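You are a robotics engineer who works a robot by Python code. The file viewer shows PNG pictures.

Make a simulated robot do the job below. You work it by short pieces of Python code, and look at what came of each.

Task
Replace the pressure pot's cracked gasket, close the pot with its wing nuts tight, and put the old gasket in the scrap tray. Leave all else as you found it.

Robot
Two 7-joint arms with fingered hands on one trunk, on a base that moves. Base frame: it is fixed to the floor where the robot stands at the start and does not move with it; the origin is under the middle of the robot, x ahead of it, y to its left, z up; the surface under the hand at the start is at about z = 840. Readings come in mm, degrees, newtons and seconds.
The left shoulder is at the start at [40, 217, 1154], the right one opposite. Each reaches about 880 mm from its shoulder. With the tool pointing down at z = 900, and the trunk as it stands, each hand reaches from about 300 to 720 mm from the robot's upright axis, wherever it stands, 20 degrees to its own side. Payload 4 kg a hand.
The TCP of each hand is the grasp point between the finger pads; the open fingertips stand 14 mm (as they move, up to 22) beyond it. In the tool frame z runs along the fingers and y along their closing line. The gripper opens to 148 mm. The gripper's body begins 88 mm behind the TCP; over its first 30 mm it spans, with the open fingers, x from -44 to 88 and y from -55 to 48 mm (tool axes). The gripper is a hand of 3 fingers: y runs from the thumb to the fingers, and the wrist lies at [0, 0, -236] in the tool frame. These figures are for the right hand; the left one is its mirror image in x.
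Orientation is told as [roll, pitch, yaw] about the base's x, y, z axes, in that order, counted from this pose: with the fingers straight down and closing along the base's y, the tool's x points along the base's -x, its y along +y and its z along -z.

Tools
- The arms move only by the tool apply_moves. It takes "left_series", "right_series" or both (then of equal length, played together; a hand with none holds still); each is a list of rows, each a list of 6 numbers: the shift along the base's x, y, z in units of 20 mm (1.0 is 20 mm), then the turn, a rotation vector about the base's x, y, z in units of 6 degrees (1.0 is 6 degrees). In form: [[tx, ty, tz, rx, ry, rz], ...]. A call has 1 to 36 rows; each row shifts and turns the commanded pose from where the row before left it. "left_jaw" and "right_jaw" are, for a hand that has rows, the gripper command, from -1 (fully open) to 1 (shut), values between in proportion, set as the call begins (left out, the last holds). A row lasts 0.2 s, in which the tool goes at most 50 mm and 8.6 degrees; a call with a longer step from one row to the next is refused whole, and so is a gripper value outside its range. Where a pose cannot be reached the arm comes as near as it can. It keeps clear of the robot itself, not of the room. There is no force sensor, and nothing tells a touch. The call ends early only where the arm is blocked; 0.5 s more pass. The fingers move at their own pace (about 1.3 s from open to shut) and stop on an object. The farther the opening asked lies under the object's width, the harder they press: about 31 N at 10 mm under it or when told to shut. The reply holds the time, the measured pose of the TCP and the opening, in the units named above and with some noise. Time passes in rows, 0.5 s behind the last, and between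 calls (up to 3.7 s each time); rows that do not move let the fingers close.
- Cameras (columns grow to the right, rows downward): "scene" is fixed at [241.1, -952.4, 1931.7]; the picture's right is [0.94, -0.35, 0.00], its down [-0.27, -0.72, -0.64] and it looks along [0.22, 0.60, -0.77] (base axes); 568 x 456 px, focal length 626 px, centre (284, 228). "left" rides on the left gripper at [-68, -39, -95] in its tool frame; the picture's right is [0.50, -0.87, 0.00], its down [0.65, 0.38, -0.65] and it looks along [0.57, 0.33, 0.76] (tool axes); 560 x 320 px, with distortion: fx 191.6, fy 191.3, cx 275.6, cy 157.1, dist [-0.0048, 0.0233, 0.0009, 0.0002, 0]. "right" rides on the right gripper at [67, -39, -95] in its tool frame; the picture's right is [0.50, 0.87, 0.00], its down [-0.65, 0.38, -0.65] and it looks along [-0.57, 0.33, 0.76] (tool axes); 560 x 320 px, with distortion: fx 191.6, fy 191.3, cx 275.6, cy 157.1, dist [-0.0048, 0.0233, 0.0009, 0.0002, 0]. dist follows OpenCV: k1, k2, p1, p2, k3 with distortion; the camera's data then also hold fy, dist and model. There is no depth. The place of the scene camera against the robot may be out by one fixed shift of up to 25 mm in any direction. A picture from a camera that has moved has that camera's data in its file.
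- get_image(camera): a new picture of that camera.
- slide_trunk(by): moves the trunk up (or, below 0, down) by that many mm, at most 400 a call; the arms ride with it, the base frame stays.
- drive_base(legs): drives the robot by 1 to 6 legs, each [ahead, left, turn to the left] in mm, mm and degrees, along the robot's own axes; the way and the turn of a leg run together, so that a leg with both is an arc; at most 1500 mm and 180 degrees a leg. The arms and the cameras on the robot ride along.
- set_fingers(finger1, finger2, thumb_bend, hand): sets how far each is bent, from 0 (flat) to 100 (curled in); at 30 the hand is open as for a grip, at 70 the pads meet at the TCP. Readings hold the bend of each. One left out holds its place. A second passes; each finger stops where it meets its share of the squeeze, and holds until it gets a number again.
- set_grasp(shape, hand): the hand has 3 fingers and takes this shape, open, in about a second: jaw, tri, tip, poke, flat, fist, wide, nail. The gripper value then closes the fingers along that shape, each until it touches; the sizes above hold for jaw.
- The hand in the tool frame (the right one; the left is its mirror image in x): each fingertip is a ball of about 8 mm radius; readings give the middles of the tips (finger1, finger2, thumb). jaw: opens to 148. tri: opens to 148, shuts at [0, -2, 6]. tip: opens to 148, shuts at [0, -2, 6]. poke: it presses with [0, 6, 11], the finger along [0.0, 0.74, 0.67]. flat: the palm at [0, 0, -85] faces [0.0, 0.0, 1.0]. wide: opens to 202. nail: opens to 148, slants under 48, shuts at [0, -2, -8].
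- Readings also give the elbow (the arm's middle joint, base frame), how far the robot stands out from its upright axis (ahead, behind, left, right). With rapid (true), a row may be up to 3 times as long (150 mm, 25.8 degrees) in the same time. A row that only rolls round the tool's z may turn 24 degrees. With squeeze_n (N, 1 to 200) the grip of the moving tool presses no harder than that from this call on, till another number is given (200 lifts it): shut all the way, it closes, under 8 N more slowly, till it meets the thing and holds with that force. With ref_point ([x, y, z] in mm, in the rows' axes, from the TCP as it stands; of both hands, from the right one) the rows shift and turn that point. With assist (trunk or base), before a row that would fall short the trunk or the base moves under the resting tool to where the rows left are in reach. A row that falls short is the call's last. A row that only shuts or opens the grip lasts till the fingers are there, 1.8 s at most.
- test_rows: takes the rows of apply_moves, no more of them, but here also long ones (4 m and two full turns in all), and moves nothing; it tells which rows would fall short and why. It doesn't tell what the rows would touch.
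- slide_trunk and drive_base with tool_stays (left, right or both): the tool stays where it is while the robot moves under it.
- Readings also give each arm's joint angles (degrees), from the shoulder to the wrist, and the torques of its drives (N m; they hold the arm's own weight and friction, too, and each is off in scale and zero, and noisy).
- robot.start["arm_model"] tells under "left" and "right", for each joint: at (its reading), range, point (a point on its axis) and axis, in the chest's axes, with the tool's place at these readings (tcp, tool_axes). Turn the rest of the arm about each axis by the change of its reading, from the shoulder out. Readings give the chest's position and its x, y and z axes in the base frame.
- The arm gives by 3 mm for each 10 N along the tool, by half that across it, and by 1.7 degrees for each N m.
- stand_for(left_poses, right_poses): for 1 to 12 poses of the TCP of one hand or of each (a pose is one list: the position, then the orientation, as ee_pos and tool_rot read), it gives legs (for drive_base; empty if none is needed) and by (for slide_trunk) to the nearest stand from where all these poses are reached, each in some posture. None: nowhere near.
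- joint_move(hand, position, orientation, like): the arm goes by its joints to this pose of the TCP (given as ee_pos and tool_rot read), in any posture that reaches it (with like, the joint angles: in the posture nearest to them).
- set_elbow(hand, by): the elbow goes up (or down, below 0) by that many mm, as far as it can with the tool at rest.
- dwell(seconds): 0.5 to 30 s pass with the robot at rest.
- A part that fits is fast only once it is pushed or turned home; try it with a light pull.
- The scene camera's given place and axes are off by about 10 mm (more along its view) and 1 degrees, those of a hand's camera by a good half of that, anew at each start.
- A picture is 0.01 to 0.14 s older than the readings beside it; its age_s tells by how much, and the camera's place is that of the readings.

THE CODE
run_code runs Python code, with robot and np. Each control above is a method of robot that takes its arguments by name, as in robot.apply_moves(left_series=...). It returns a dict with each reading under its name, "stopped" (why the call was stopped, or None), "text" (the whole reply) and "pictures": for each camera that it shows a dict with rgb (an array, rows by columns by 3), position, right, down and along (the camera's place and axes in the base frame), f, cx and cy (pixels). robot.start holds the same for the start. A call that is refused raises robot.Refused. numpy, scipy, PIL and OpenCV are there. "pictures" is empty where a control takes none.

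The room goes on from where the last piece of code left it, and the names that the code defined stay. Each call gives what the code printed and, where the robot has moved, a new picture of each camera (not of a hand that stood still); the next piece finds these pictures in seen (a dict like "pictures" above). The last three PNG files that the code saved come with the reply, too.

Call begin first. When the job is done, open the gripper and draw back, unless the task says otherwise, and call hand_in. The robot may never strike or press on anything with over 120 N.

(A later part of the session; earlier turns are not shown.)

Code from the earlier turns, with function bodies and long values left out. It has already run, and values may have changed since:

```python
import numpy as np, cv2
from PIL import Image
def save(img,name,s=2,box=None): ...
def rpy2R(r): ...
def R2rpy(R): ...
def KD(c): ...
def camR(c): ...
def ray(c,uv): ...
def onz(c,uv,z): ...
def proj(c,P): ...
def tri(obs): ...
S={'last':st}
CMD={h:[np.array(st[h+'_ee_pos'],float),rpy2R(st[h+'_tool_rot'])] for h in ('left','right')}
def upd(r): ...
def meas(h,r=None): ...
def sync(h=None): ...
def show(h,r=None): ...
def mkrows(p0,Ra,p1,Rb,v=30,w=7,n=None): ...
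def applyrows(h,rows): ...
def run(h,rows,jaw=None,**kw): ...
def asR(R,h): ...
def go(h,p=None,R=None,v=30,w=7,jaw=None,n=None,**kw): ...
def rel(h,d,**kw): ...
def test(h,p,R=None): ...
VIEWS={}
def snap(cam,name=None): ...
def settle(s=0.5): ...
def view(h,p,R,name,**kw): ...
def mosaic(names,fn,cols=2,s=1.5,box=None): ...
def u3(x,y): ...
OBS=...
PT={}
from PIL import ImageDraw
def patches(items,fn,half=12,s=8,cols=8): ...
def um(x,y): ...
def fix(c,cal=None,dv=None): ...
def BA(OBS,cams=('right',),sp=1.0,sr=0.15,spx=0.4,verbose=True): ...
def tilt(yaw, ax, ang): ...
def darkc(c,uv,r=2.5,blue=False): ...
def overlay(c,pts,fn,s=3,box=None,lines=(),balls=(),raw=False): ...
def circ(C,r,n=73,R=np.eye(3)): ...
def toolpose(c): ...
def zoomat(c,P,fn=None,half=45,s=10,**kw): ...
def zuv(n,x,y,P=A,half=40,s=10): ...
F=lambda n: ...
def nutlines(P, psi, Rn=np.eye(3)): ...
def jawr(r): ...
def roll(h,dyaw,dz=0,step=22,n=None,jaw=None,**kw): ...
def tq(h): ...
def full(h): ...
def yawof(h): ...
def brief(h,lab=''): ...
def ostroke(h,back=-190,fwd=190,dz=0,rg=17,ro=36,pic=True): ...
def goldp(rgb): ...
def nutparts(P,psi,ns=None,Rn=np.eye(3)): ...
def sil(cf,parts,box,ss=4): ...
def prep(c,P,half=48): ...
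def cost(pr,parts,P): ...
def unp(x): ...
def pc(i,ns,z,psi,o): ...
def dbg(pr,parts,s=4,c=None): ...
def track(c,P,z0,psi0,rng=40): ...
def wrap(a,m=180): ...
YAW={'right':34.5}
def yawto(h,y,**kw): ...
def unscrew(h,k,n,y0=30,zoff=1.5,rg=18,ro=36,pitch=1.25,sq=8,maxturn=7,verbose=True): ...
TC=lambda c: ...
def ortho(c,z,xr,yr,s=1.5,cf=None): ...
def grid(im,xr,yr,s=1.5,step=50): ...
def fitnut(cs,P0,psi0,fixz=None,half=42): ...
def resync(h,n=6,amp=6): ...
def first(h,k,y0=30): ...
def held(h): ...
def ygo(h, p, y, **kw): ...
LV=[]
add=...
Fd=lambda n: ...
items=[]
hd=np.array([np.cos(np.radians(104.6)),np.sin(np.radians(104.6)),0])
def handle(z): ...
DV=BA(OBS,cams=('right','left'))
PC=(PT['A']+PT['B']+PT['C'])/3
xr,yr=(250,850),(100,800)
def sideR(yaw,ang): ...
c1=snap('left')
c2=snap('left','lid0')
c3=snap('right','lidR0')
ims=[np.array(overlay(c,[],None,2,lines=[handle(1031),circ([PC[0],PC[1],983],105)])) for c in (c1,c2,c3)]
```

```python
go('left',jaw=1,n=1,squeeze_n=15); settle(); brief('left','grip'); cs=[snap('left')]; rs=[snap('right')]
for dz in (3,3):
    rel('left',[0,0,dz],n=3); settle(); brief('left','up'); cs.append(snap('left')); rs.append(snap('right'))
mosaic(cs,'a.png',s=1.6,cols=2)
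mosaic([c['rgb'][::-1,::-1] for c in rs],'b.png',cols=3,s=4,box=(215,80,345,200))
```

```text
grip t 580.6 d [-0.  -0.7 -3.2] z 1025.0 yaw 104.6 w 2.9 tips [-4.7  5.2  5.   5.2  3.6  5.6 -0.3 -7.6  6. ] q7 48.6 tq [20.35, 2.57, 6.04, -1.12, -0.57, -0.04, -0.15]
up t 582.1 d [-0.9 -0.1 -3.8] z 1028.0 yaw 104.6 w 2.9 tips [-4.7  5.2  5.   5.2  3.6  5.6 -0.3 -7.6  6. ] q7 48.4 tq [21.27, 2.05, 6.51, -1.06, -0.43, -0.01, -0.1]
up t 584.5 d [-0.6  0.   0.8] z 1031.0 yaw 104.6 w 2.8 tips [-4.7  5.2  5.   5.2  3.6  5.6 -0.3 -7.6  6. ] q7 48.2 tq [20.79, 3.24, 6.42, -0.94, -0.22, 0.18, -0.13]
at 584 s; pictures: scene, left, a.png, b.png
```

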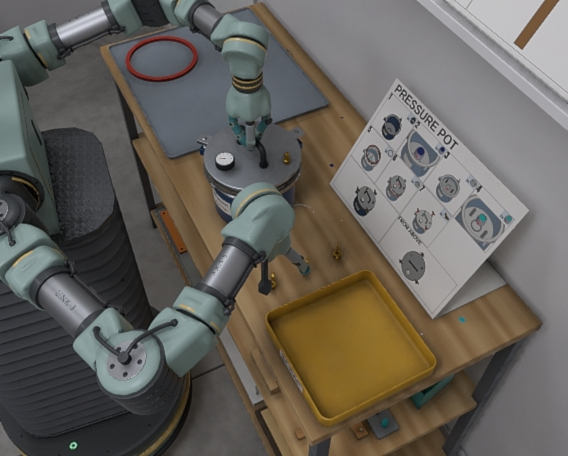

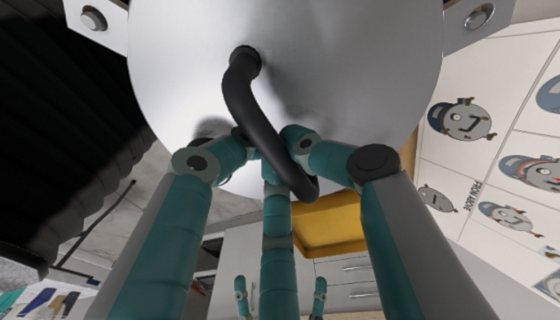

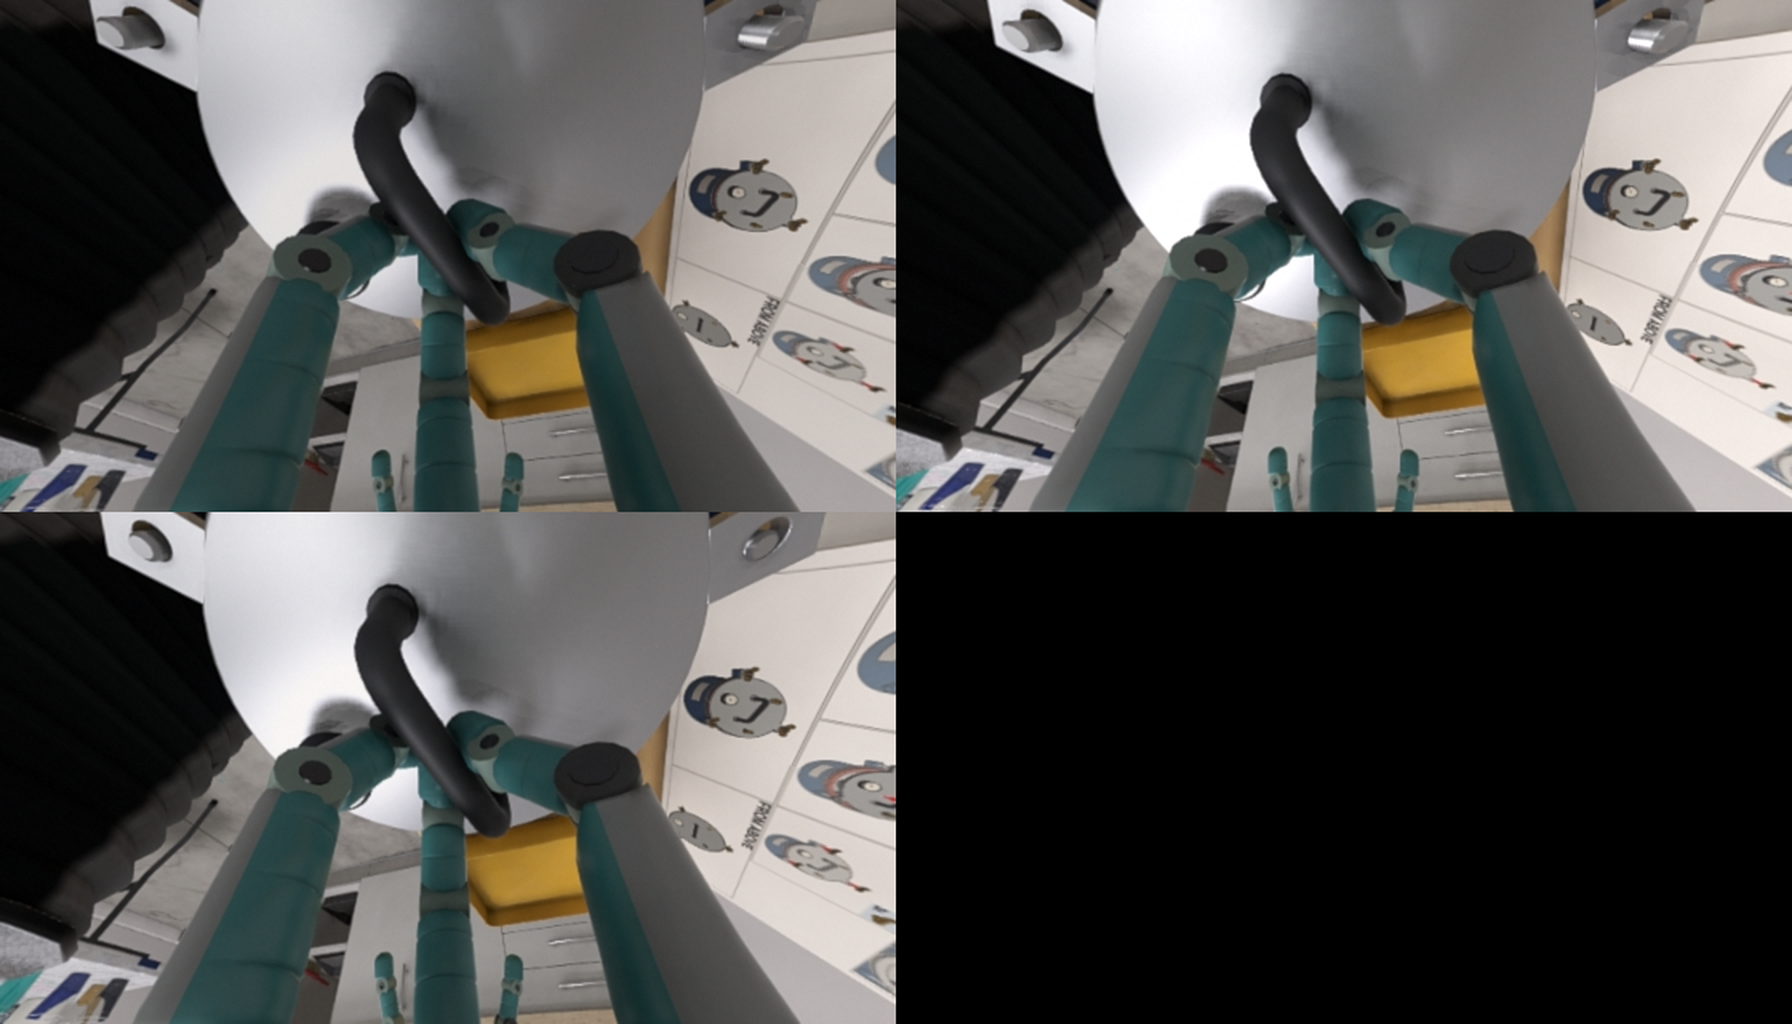

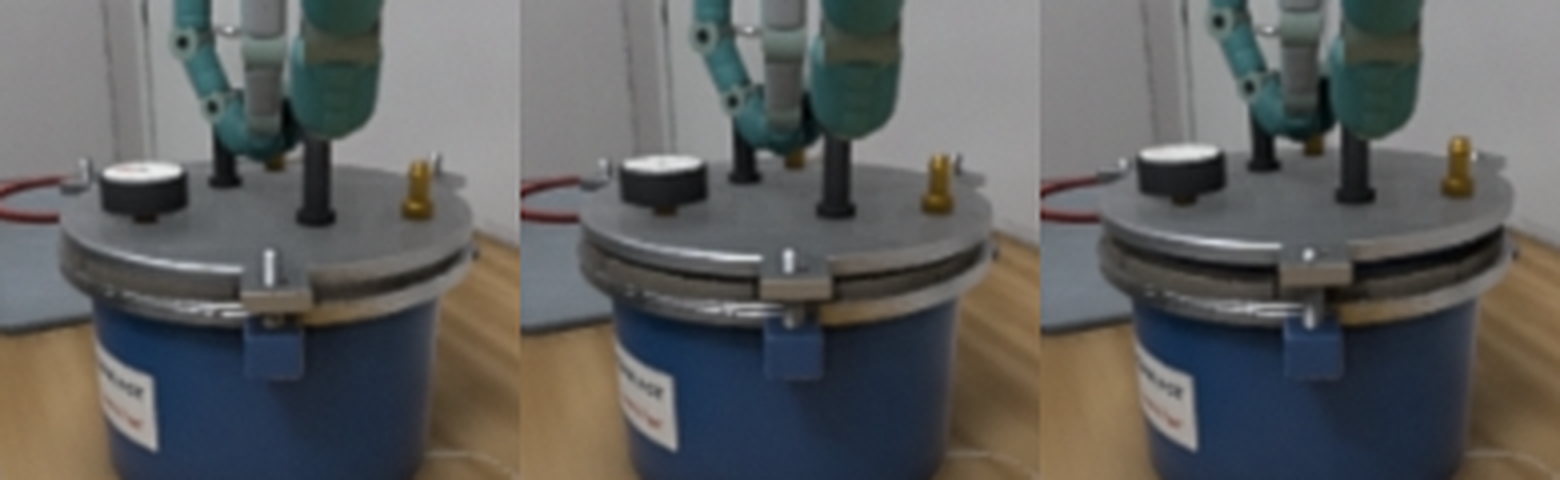

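```python
cs=[];rs=[]
for dz in (5,6,12):
    rel('left',[0,0,dz],n=4); settle(); brief('left','up'); cs.append(snap('left')); rs.append(snap('right'))
mosaic(cs,'a.png',s=1.6,cols=2)
mosaic([c['rgb'][::-1,::-1] for c in rs],'b.png',cols=3,s=4,box=(215,70,345,190))
```

```text
up t 586.2 d [-1.9  0.6  0.2] z 1036.0 yaw 104.6 w 2.8 tips [-4.7  5.2  5.   5.2  3.6  5.6 -0.3 -7.6  6. ] q7 47.0 tq [21.11, 1.82, 6.61, -1.31, -0.08, 0.05, -0.13]
up t 588.0 d [-0.8 -1.1  1.2] z 1042.0 yaw 104.6 w 2.8 tips [-4.7  5.2  5.   5.2  3.6  5.6 -0.3 -7.6  6. ] q7 46.4 tq [20.3, 3.01, 6.93, -0.46, -0.09, 0.02, -0.23]
up t 589.7 d [-1.7 -0.8  0.3] z 1054.0 yaw 104.6 w 2.8 tips [-4.9  3.9  5.3  5.2  3.6  5.6 -0.3 -7.6  6. ] q7 45.4 tq [21.11, 1.94, 6.91, -0.96, -0.07, 0.06, -0.07]
at 590 s; pictures: scene, left, a.png, b.png
```

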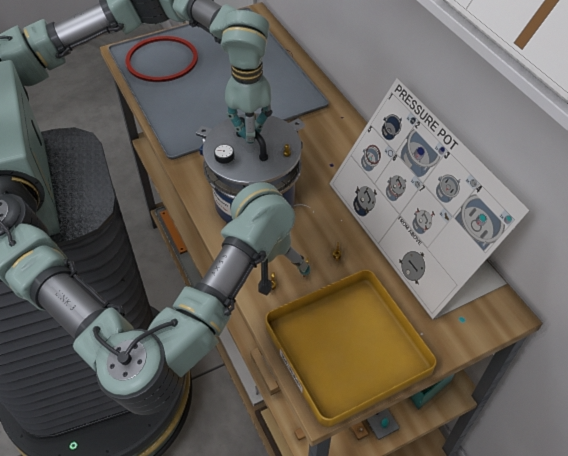

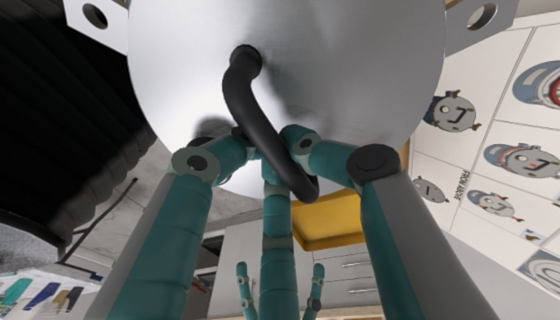

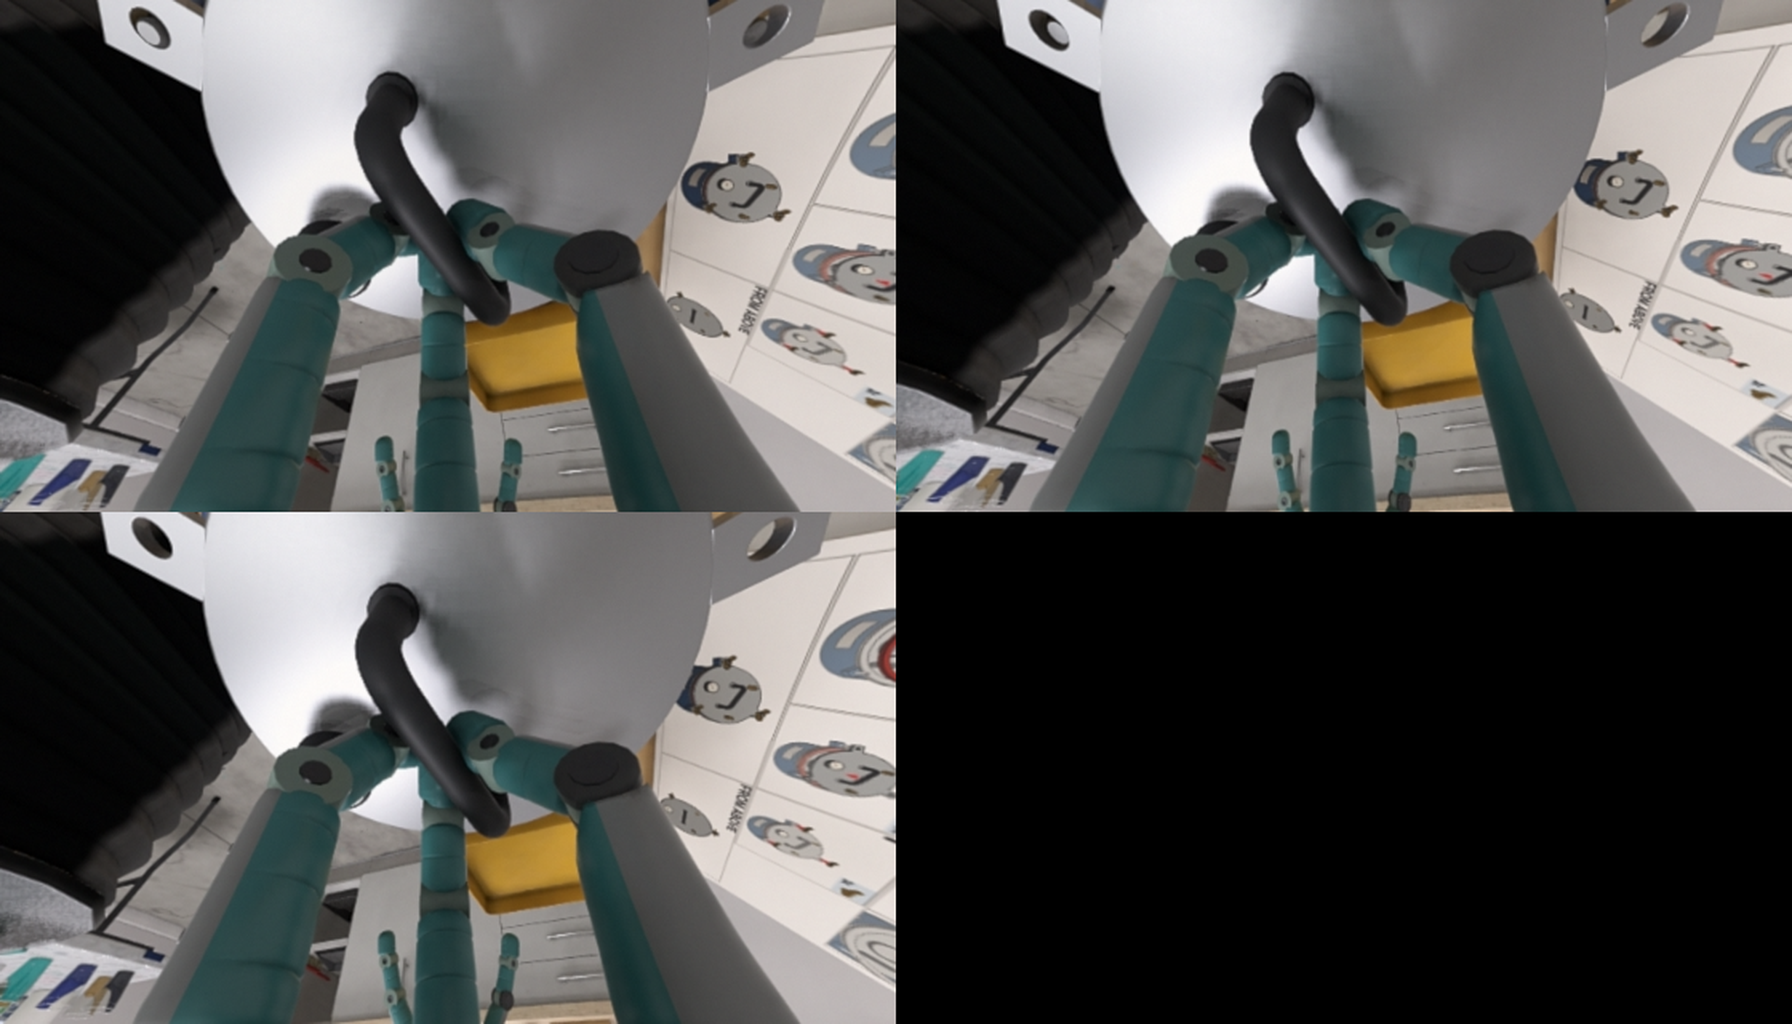

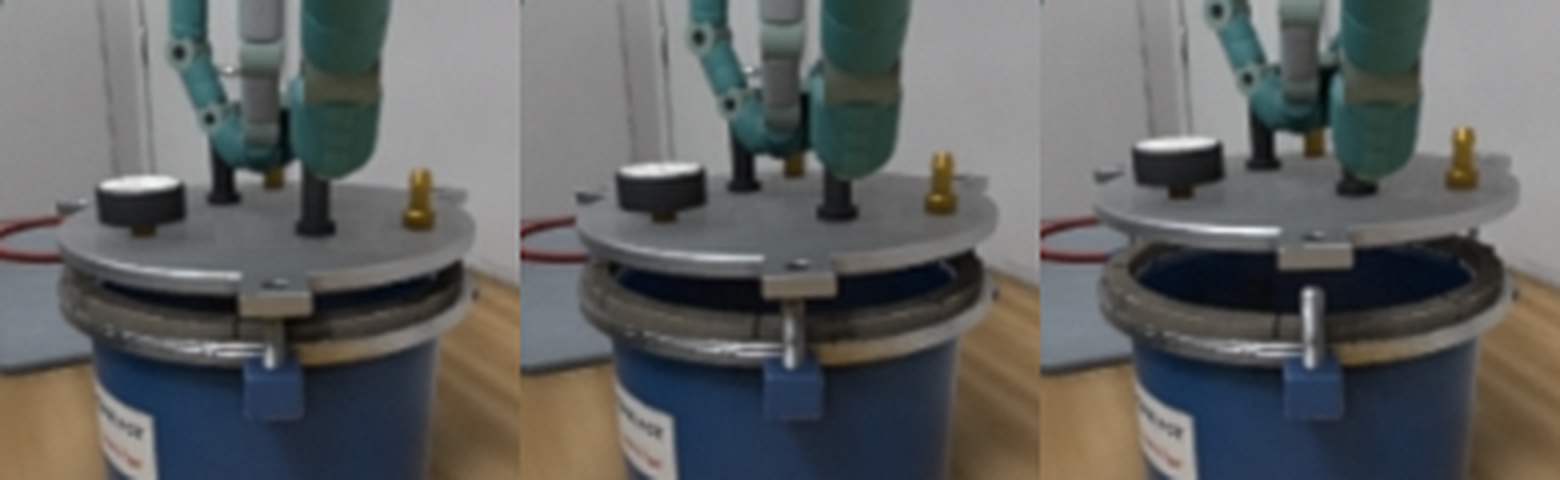

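```python
VIEWS['lidup']=cs[-1]; LIDUP=(CMD['left'][0].copy(),CMD['left'][1].copy())
rel('left',[0,0,25],v=8)
go('left',[540,200,1079],v=14); brief('left')
r=upd(robot.drive_base(legs=[[0,0,-15]],tool_stays='left')); settle(); print(S['last']['robot x, y, heading']); brief('left'); sync(); YAW['right']=yawof('right')
print(test('left',[655,400,960],[0,0,104.6])[:300]); 
c1=snap('left'); save(c1,'a.png',2)
```

```text
t 595.1 d [-0.6  1.7  1.5] z 1079.0 yaw 104.6 w 2.8 tips [-4.9  3.9  5.3  5.2  3.6  5.6 -0.3 -7.6  6. ] q7 24.3 tq [20.02, -0.51, 6.8, -1.28, -0.29, 0.01, 0.0]
[-0.4, -2.9, -15.5]
 t 598.4 d [-0.4 -0.5  0.4] z 1079.0 yaw 104.6 w 2.8 tips [-4.9  3.9  5.3  5.2  3.6  5.6 -0.3 -7.6  6. ] q7 29.0 tq [16.67, -4.26, 6.64, -1.58, -0.07, 0.1, -0.11]
every row is in reach
left fingertips at the last pose, as now bent (base frame): [[650.0, 403.0, 955.0], [652.0, 393.0, 955.0], [663.0, 401.0, 955.0]]
at 598 s; pictures: scene, right, left, a.png
```

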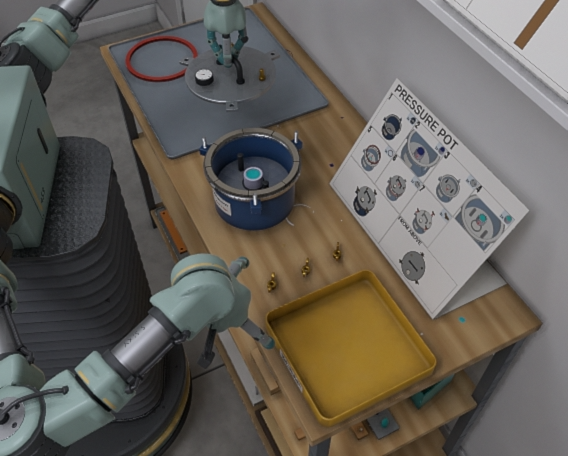

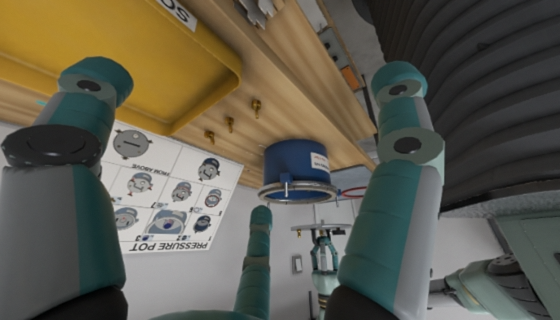

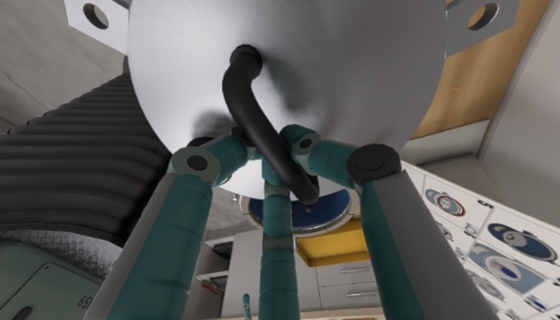

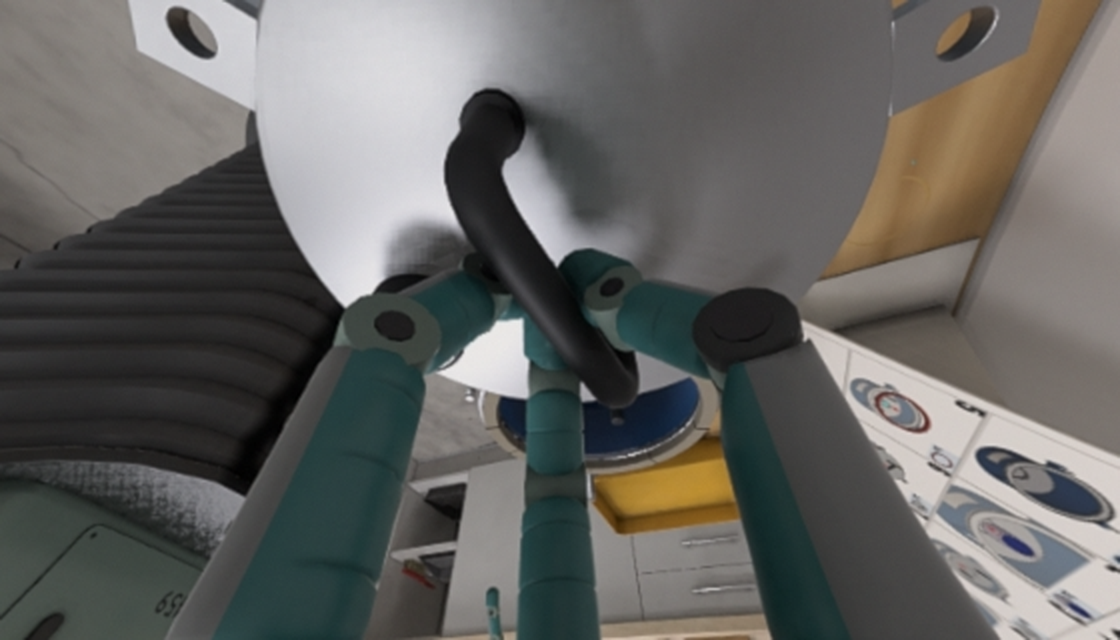

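```python
go('left',[655,400,1000],[0,0,104.6],v=15); go('left',[655,400,910],v=12); settle(); brief('left')
for z in (904,901,898,895):
    go('left',[655,400,z],n=2); settle(); brief('left')
    if tq('left')[0]<base0-2.5 if 'base0' in dir() else False: break
    if z==904: base0=tq('left')[0]
c1=snap('left'); save(c1,'a.png',2)
```

```text
t 606.0 d [ 0.9 -1.4  0.6] z 910.0 yaw 104.6 w 2.8 tips [-4.9  3.9  5.3  5.2  3.6  5.6 -0.3 -7.6  6. ] q7 -2.8 tq [17.44, -0.96, 6.54, -0.34, -0.14, 0.0, -0.14]
 t 607.2 d [ 0.  -2.2  1.5] z 904.0 yaw 104.6 w 2.8 tips [-4.9  3.9  5.3  5.2  3.6  5.6 -0.3 -7.6  6. ] q7 -2.3 tq [18.12, -0.37, 6.58, -0.38, -0.16, 0.04, -0.09]
 t 608.5 d [-0.1 -1.4 -0.7] z 901.0 yaw 104.6 w 2.8 tips [-4.9  3.9  5.3  5.2  3.6  5.6 -0.3 -7.6  6. ] q7 -2.0 tq [16.93, -0.01, 6.23, 0.09, -0.11, 0.03, -0.09]
 t 609.8 d [-1.1  0.1  0.2] z 898.0 yaw 104.6 w 2.8 tips [-4.9  3.9  5.3  5.2  3.6  5.6 -0.3 -7.6  6. ] q7 -2.0 tq [18.18, 0.49, 7.08, -0.1, -0.11, 0.07, -0.29]
 t 611.5 d [ 0.2 -0.8  0.1] z 895.0 yaw 104.6 w 2.8 tips [-4.9  3.9  5.3  5.2  3.6  5.6 -0.3 -7.6  6. ] q7 -1.8 tq [17.53, 0.04, 6.42, -0.16, -0.14, 0.06, -0.14]
at 611 s; pictures: scene, left, a.png
```

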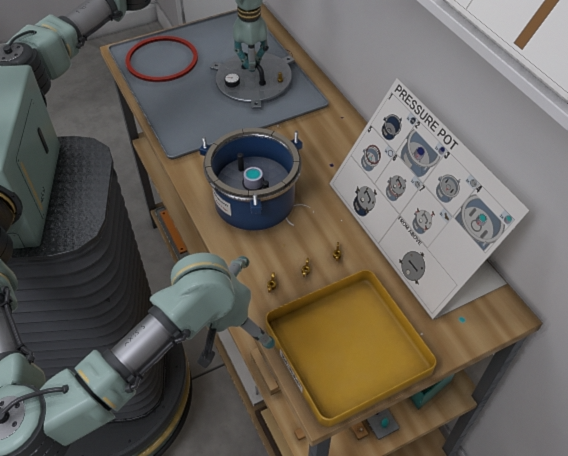

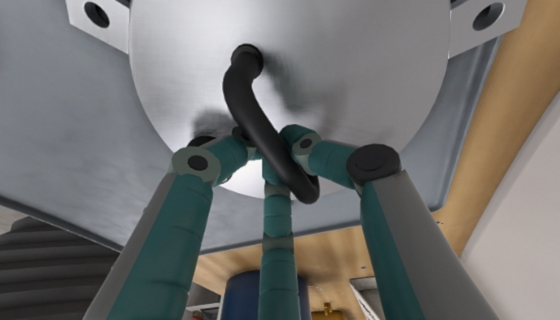

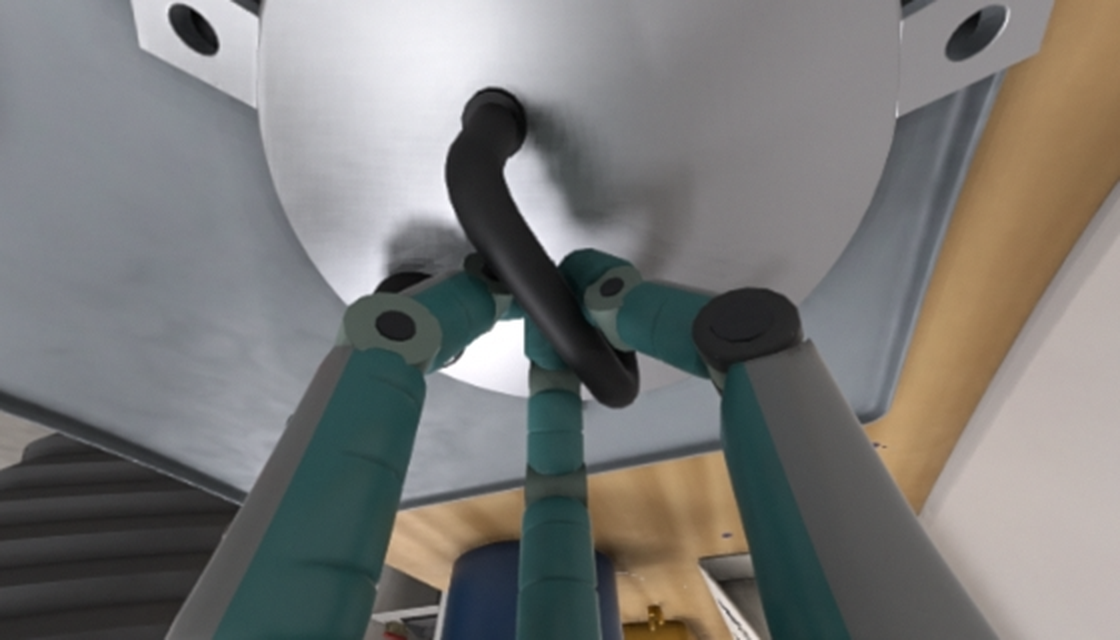

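```python
for z in (893,891,889,887):
    go('left',[655,400,z],n=2); settle(); brief('left')
    if tq('left')[0]<15: break
c1=snap('left'); save(c1,'a.png',2)
```

```text
t 612.6 d [ 0.7 -1.4  1. ] z 893.0 yaw 104.6 w 2.8 tips [-4.9  3.9  5.3  5.2  3.6  5.6 -0.3 -7.6  6. ] q7 -1.7 tq [18.1, -0.65, 5.48, -0.35, -0.13, 0.05, -0.24]
 t 613.8 d [ 0.7 -1.4 -0.6] z 891.0 yaw 104.6 w 2.8 tips [-4.9  3.9  5.3  5.2  3.6  5.6 -0.3 -7.6  6. ] q7 -1.4 tq [17.77, -0.14, 6.19, 0.18, -0.07, 0.11, -0.1]
 t 615.0 d [-1.2 -1.   1.8] z 889.0 yaw 104.6 w 2.8 tips [-4.9  3.9  5.3  5.2  3.6  5.6 -0.3 -7.6  6. ] q7 -1.4 tq [16.58, -0.71, 6.33, -0.36, -0.15, 0.18, -0.11]
 t 616.0 d [-1.1 -1.   3.5] z 887.0 yaw 104.6 w 2.8 tips [-4.9  3.9  5.3  5.2  3.6  5.6 -0.3 -7.6  6. ] q7 -1.5 tq [15.95, -0.4, 5.18, 0.04, -0.25, -0.13, -0.09]
at 616 s; pictures: scene, left, a.png
```

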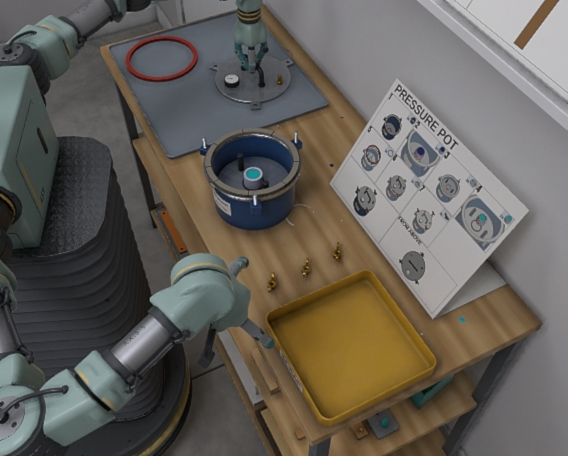

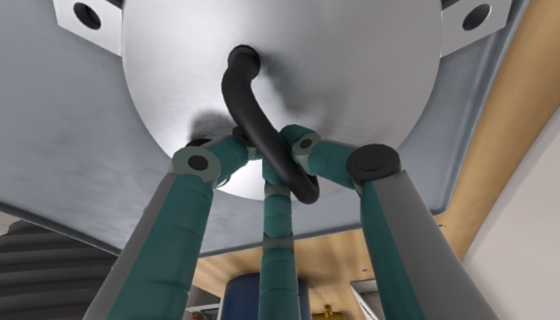

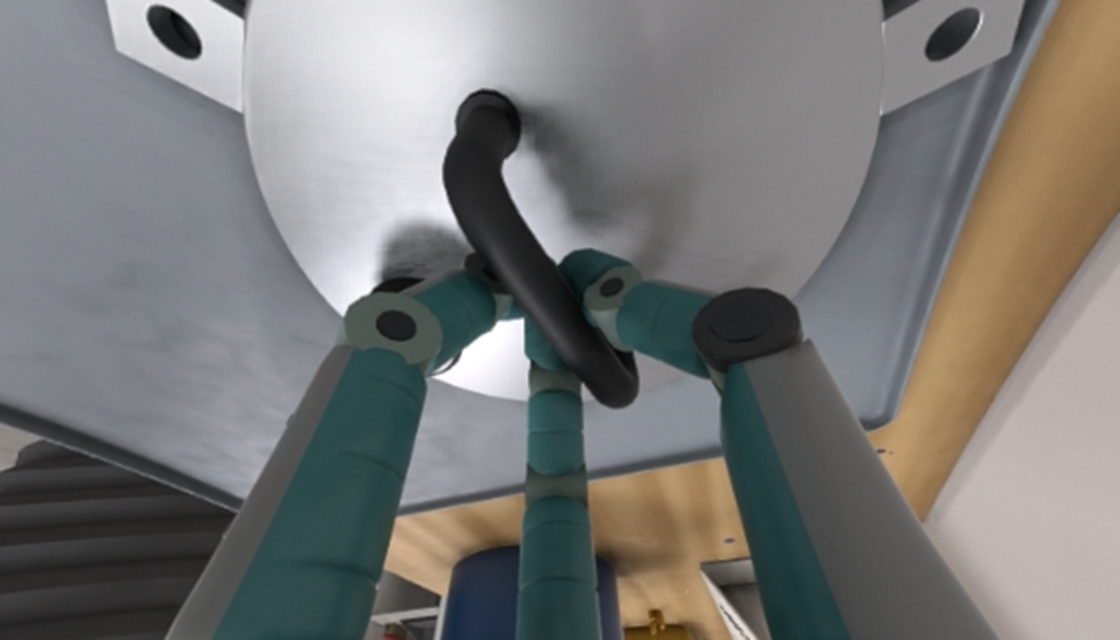

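```python
go('left',[655,400,885],n=2); settle(); brief('left')
go('left',jaw=jawr(36),n=1); settle(); brief('left'); VIEWS['lidmat']=snap('left')
rel('left',[0,0,70],v=12)
go('left',[560,200,1100],v=30,jaw=-1); resync('left',4)
for i,(y,rr,z) in enumerate([(110,60,1070),(190,60,1070),(30,50,1070),(-45,40,1070)]):
    d=np.radians(150+y); p=np.r_[PC[:2]-rr*np.array([np.cos(d),np.sin(d)]),z]
    ygo('left',p,y); view('left',p,None,'o%d'%i)
mosaic(['o0','o1','o2','o3'],'a.png',s=2.6,box=(120,0,440,220))
```

```text
t 617.2 d [ 0.2 -2.1  3.2] z 885.0 yaw 104.6 w 2.9 tips [-5.4  4.2  5.2  5.1  3.   3.9 -1.  -6.7  5.1] q7 -1.2 tq [14.67, -0.37, 5.08, 0.51, 0.35, 0.17, -0.16]
 t 619.5 d [-0.5 -1.9  0. ] z 885.0 yaw 104.6 w 56.3 tips [-31.3  17.6   5.7  31.3  18.3   5.6  -0.2 -35.9   6.2] q7 -1.4 tq [13.87, 0.1, 4.67, 0.34, -0.13, 0.05, -0.2]
resync left [-0.8 -1.  -0.4] sd [0.8 0.9 0.7] [0.13, -0.14, 0.14]
o0 [ 527.4   33.1 1069.4] [  0.1  -0.3 109.8] camoff [-68.9 -40.6 -95. ] base [0.9 2.4 0. ] [109.4, 34.9, -91.4, 95.2, -115.0, 121.5, 54.8]
o1 [ 463.4   -2.6 1071. ] [  -0.2    0.  -170.1] camoff [-68.2 -38.4 -95.1] base [-1.  -0.8  0.1] [101.5, 30.4, -76.8, 106.0, -124.1, 133.2, 144.8]
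o2 [ 569.1  -25.6 1069.9] [ 0.3  0.1 29.7] camoff [-67.6 -37.6 -94.9] base [-0.2  1.5 -0.1] [113.2, 23.2, -101.7, 78.1, -105.9, 113.1, -28.8]
o3 [ 529.4  -61.4 1069.9] [  0.2   0.4 -45.1] camoff [-67.4 -39.7 -94.2] base [-0.2 -0.8 -0.8] [115.6, 19.4, -103.3, 83.5, -100.3, 108.1, -93.3]
at 646 s; pictures: scene, left, a.png
```

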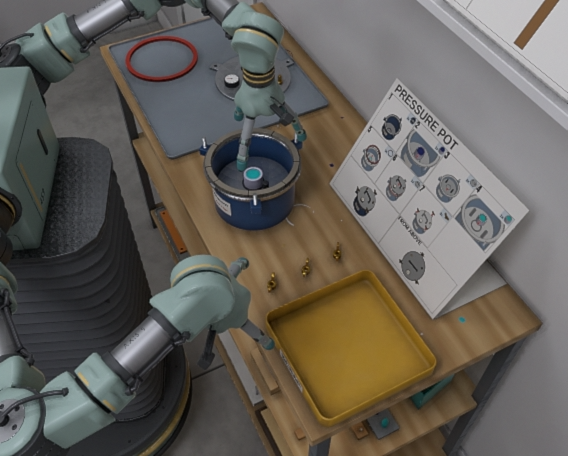

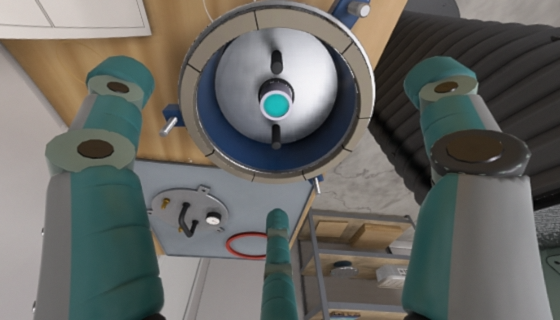

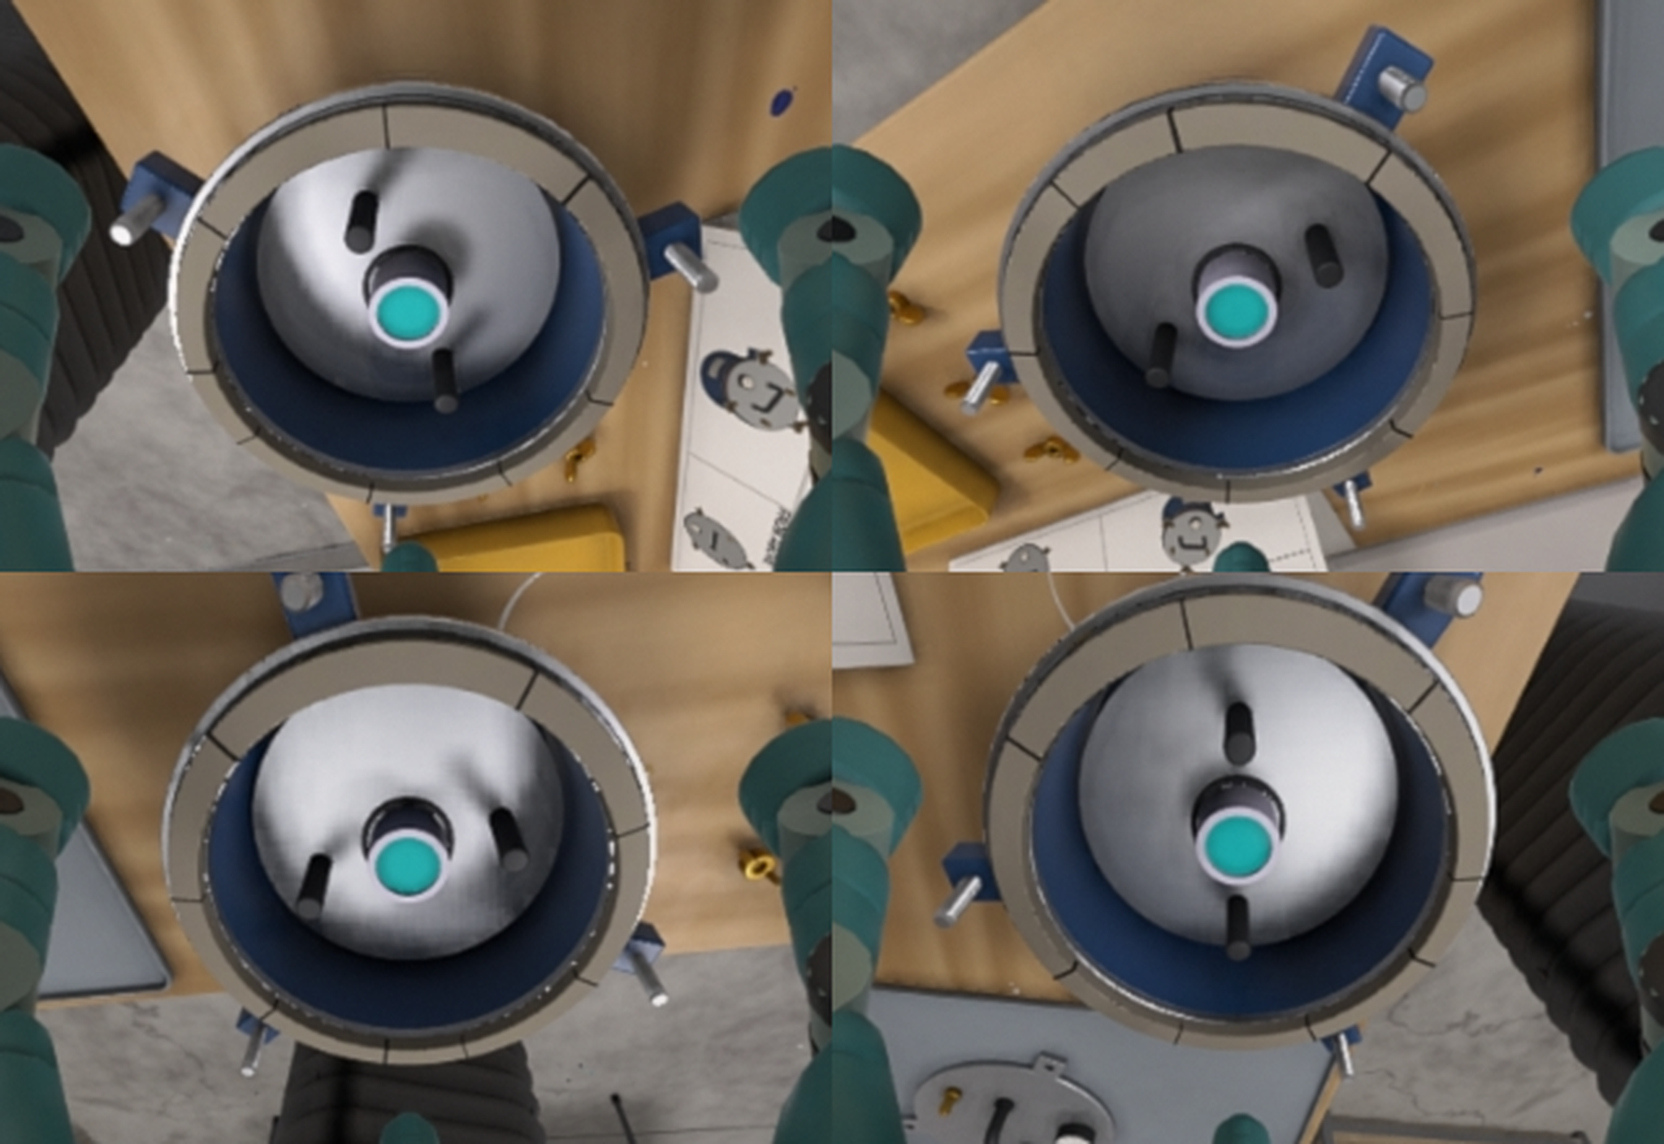

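```python
def polar(c,C,z,r0=75,r1=120,sr=6,na=1440):
    cf=fix(c); a=np.linspace(0,2*np.pi,na,endpoint=False); r=np.arange(r0,r1,1/sr)
    Rr,Aa=np.meshgrid(r,a,indexing='ij'); P=np.c_[C[0]+(Rr*np.cos(Aa)).ravel(),C[1]+(Rr*np.sin(Aa)).ravel(),np.full(Rr.size,z)]
    uv=proj(cf,P).astype(np.float32)
    im=cv2.remap(c['rgb'],uv[:,0].reshape(Rr.shape),uv[:,1].reshape(Rr.shape),cv2.INTER_CUBIC)
    im=Image.fromarray(im); d=ImageDraw.Draw(im,'RGBA')
    for q in range(r0+5,r1,5):
        for x in range(0,na,120): d.line([(x,(q-r0)*sr),(x+25,(q-r0)*sr)],fill=(0,255,0,200))
        d.text((28,(q-r0)*sr-5),str(q),fill=(0,255,0))
    return np.array(im)
mosaic([polar(VIEWS['o%d'%i],PC,975) for i in range(4)],'a.png',cols=1,s=1.1)
```

```text
at 646 s; pictures: a.png
```

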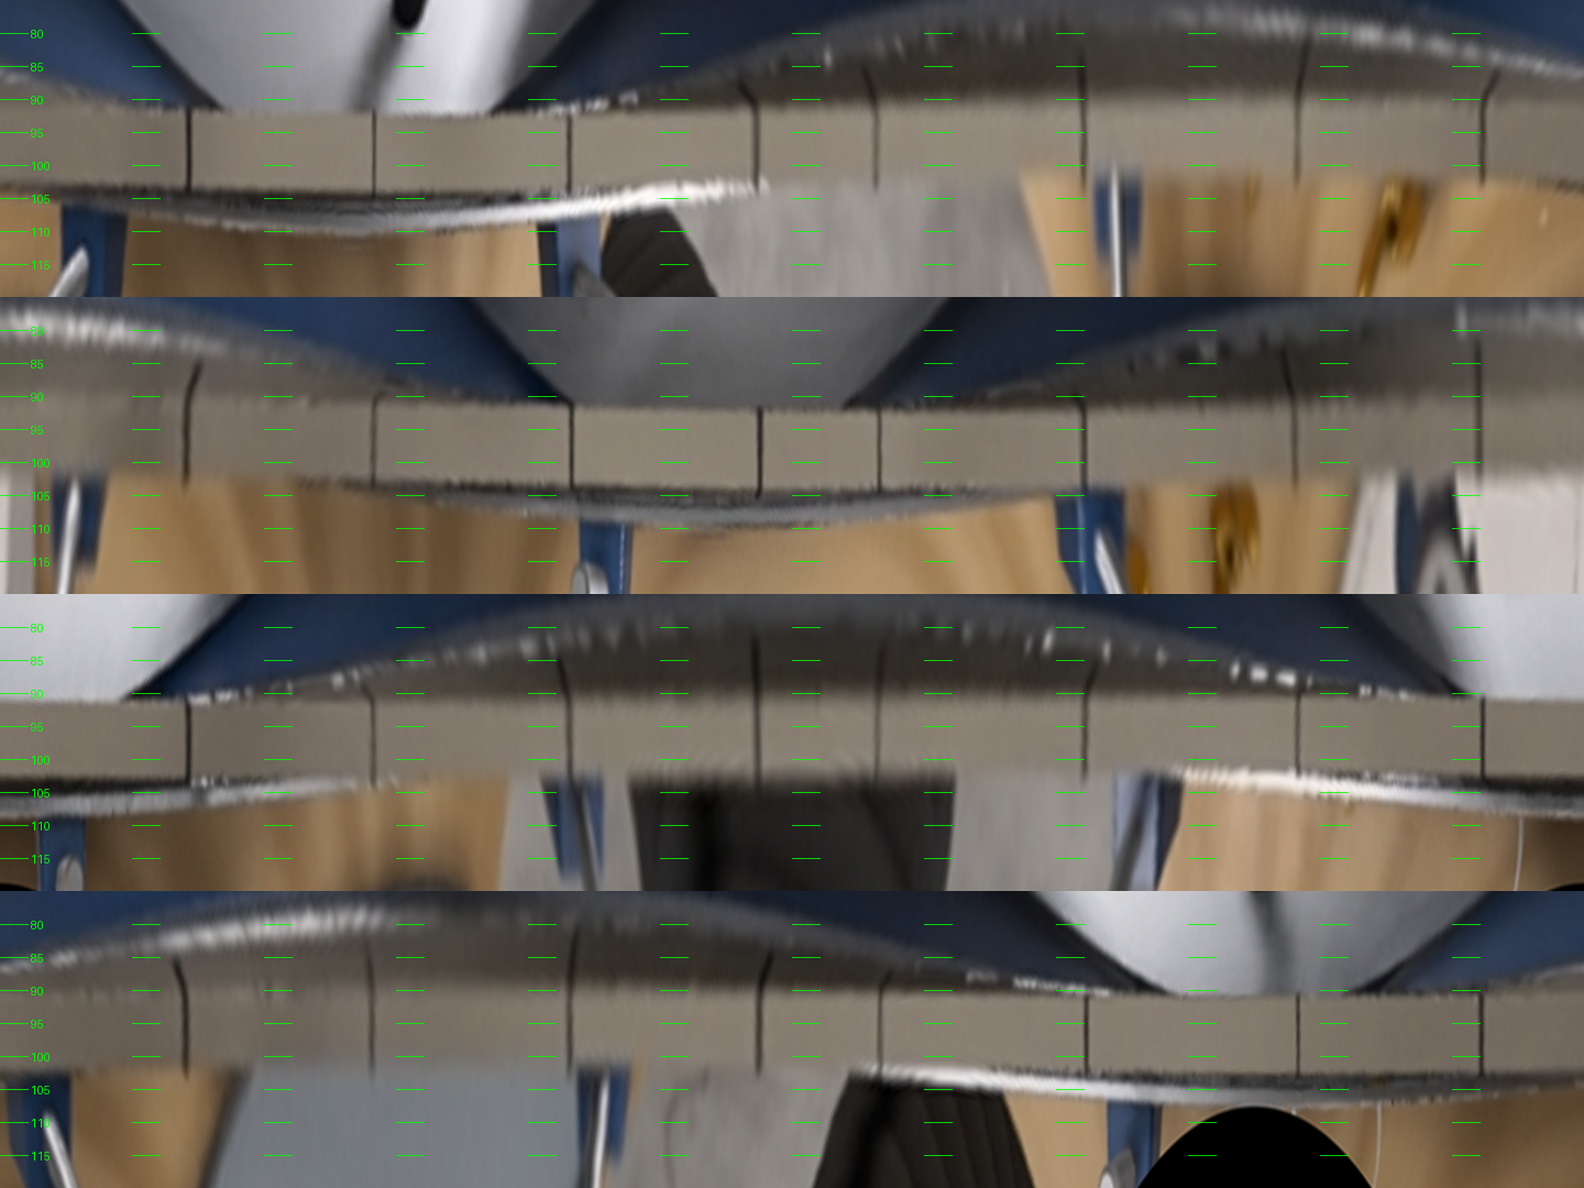

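```python
ygo('left',[PC[0],PC[1],1060],104.6)
upd(robot.set_grasp(shape='wide',hand='left')); settle()
def tipsr(h):
    T=np.array(S['last'][h+'_fingertips']); return np.hypot(T[:,0],T[:,1]),T[:,2]
print(tipsr('left'),S['last']['left_grip_width'])
WT=[];ims=[]
for j in (-1,-0.8,-0.65,-0.5,-0.35,-0.2,-0.5,-0.6,-0.7):
    go('left',jaw=j,n=2); r_,z_=tipsr('left'); print(j,r_,z_,S['last']['left_grip_width'],S['last']['left_bend']); WT.append((j,r_.mean(),z_.mean()))
```

```text
(array([110.5, 109.6, 108.7]), array([-11.9, -11.9, -13.2])) 201.6
-1 [110.5 109.6 108.7] [-11.9 -11.9 -13.2] 201.6 [4.0, 5.0, 0.0]
-0.8 [99.  98.1 99.1] [-4.8 -4.4 -5.4] 179.8 [16.0, 16.0, 9.0]
-0.65 [91.7 91.3 91.6] [ 1.2  0.5 -0.2] 165.6 [22.0, 22.0, 19.0]
-0.5 [83.2 83.2 83.7] [5.4 4.6 5.5] 150.4 [29.0, 29.0, 28.0]
-0.35 [75.7 76.  77.1] [5.8 5.6 5.6] 133.2 [34.0, 33.0, 34.0]
-0.2 [68.3 68.3 69.5] [5.9 6.4 5.9] 118.4 [37.0, 38.0, 38.0]
-0.5 [83.9 83.7 83.9] [4.6 4.5 5.1] 149.6 [28.0, 28.0, 30.0]
-0.6 [87.9 87.8 89.1] [1.8 1.6 2.2] 162.0 [25.0, 25.0, 20.0]
-0.7 [93.6 94.1 93.4] [-1.2 -1.6 -1.6] 172.0 [21.0, 20.0, 15.0]
at 665 s; pictures: scene, left
```

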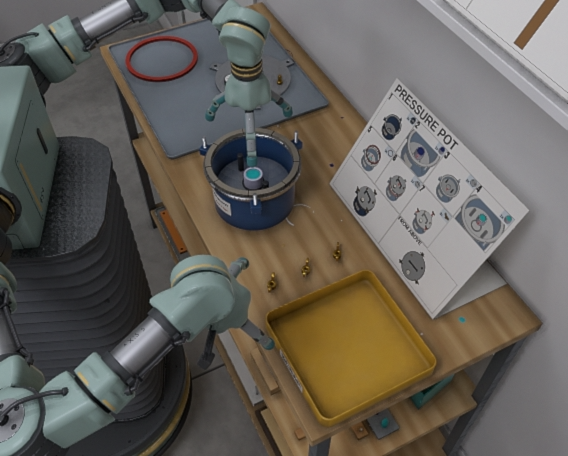

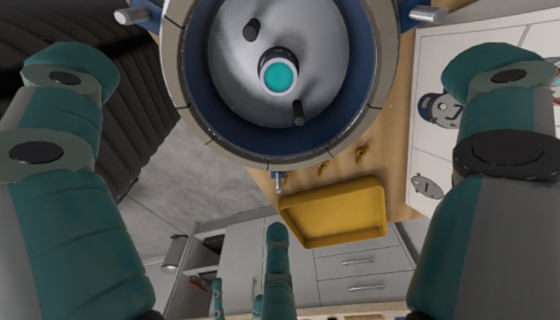

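```python
go('left',jaw=-0.33,n=2)
print(test('right',[450,-290,1030],sideR(42,25))[:60])
go('right',[450,-290,1030],sideR(42,25))
go('left',[PC[0],PC[1],1000],[0,0,104.6],v=15); go('left',[PC[0],PC[1],977],v=5); settle(); brief('left','in'); cs=[snap('left')]; rs=[snap('right')]
for j in (-0.5,-0.58):
    go('left',jaw=j,n=3); settle(); brief('left',str(j)); print(tipsr('left')); cs.append(snap('left')); rs.append(snap('right'))
rel('left',[0,0,4],n=3); settle(); brief('left','up'); print(tipsr('left')); cs.append(snap('left')); rs.append(snap('right'))
mosaic(cs,'a.png',s=1.6,cols=2)
mosaic([c['rgb'][::-1,::-1] for c in rs],'b.png',cols=2,s=6,box=(215,80,345,170))
```

```text
every row is in reach
right fingertips at the last pose, as 
in t 672.0 d [0.3 0.1 0.2] z 977.0 yaw 104.6 w 134.1 tips [-64.5  37.8   6.1  64.8  36.6   5.6  -0.1 -75.1   5.7] q7 62.3 tq [16.42, 0.74, 5.08, 0.91, -0.15, 0.17, -0.15]
-0.5 t 673.7 d [0.4 0.  0.3] z 977.0 yaw 104.6 w 147.8 tips [-72.2  42.2   5.6  72.   42.    4.3   0.2 -84.4   4.6] q7 62.3 tq [16.96, 0.84, 5.25, 0.3, 0.08, 0.29, -0.21]
(array([83.6, 83.4, 84.4]), array([5.6, 4.3, 4.6]))
-0.58 t 680.4 d [2.1 0.5 1.3] z 977.0 yaw 104.6 w 145.5 tips [-75.2  43.7   5.3  74.6  41.9   4.3  -0.3 -78.1   5.8] q7 62.4 tq [15.03, -0.79, 4.63, 2.85, 1.84, 0.85, -0.17]
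(array([87. , 85.6, 78.1]), array([5.3, 4.3, 5.8]))
up t 682.6 d [0.9 0.5 1.8] z 981.0 yaw 104.6 w 148.9 tips [-76.   42.4   4.7  74.5  45.2   2.5  -0.5 -77.6   6.1] q7 60.9 tq [14.67, 0.34, 4.53, 2.46, 1.23, 0.77, 0.05]
(array([87. , 87.1, 77.6]), array([4.7, 2.5, 6.1]))
at 683 s; pictures: scene, right, left, a.png, b.png
```

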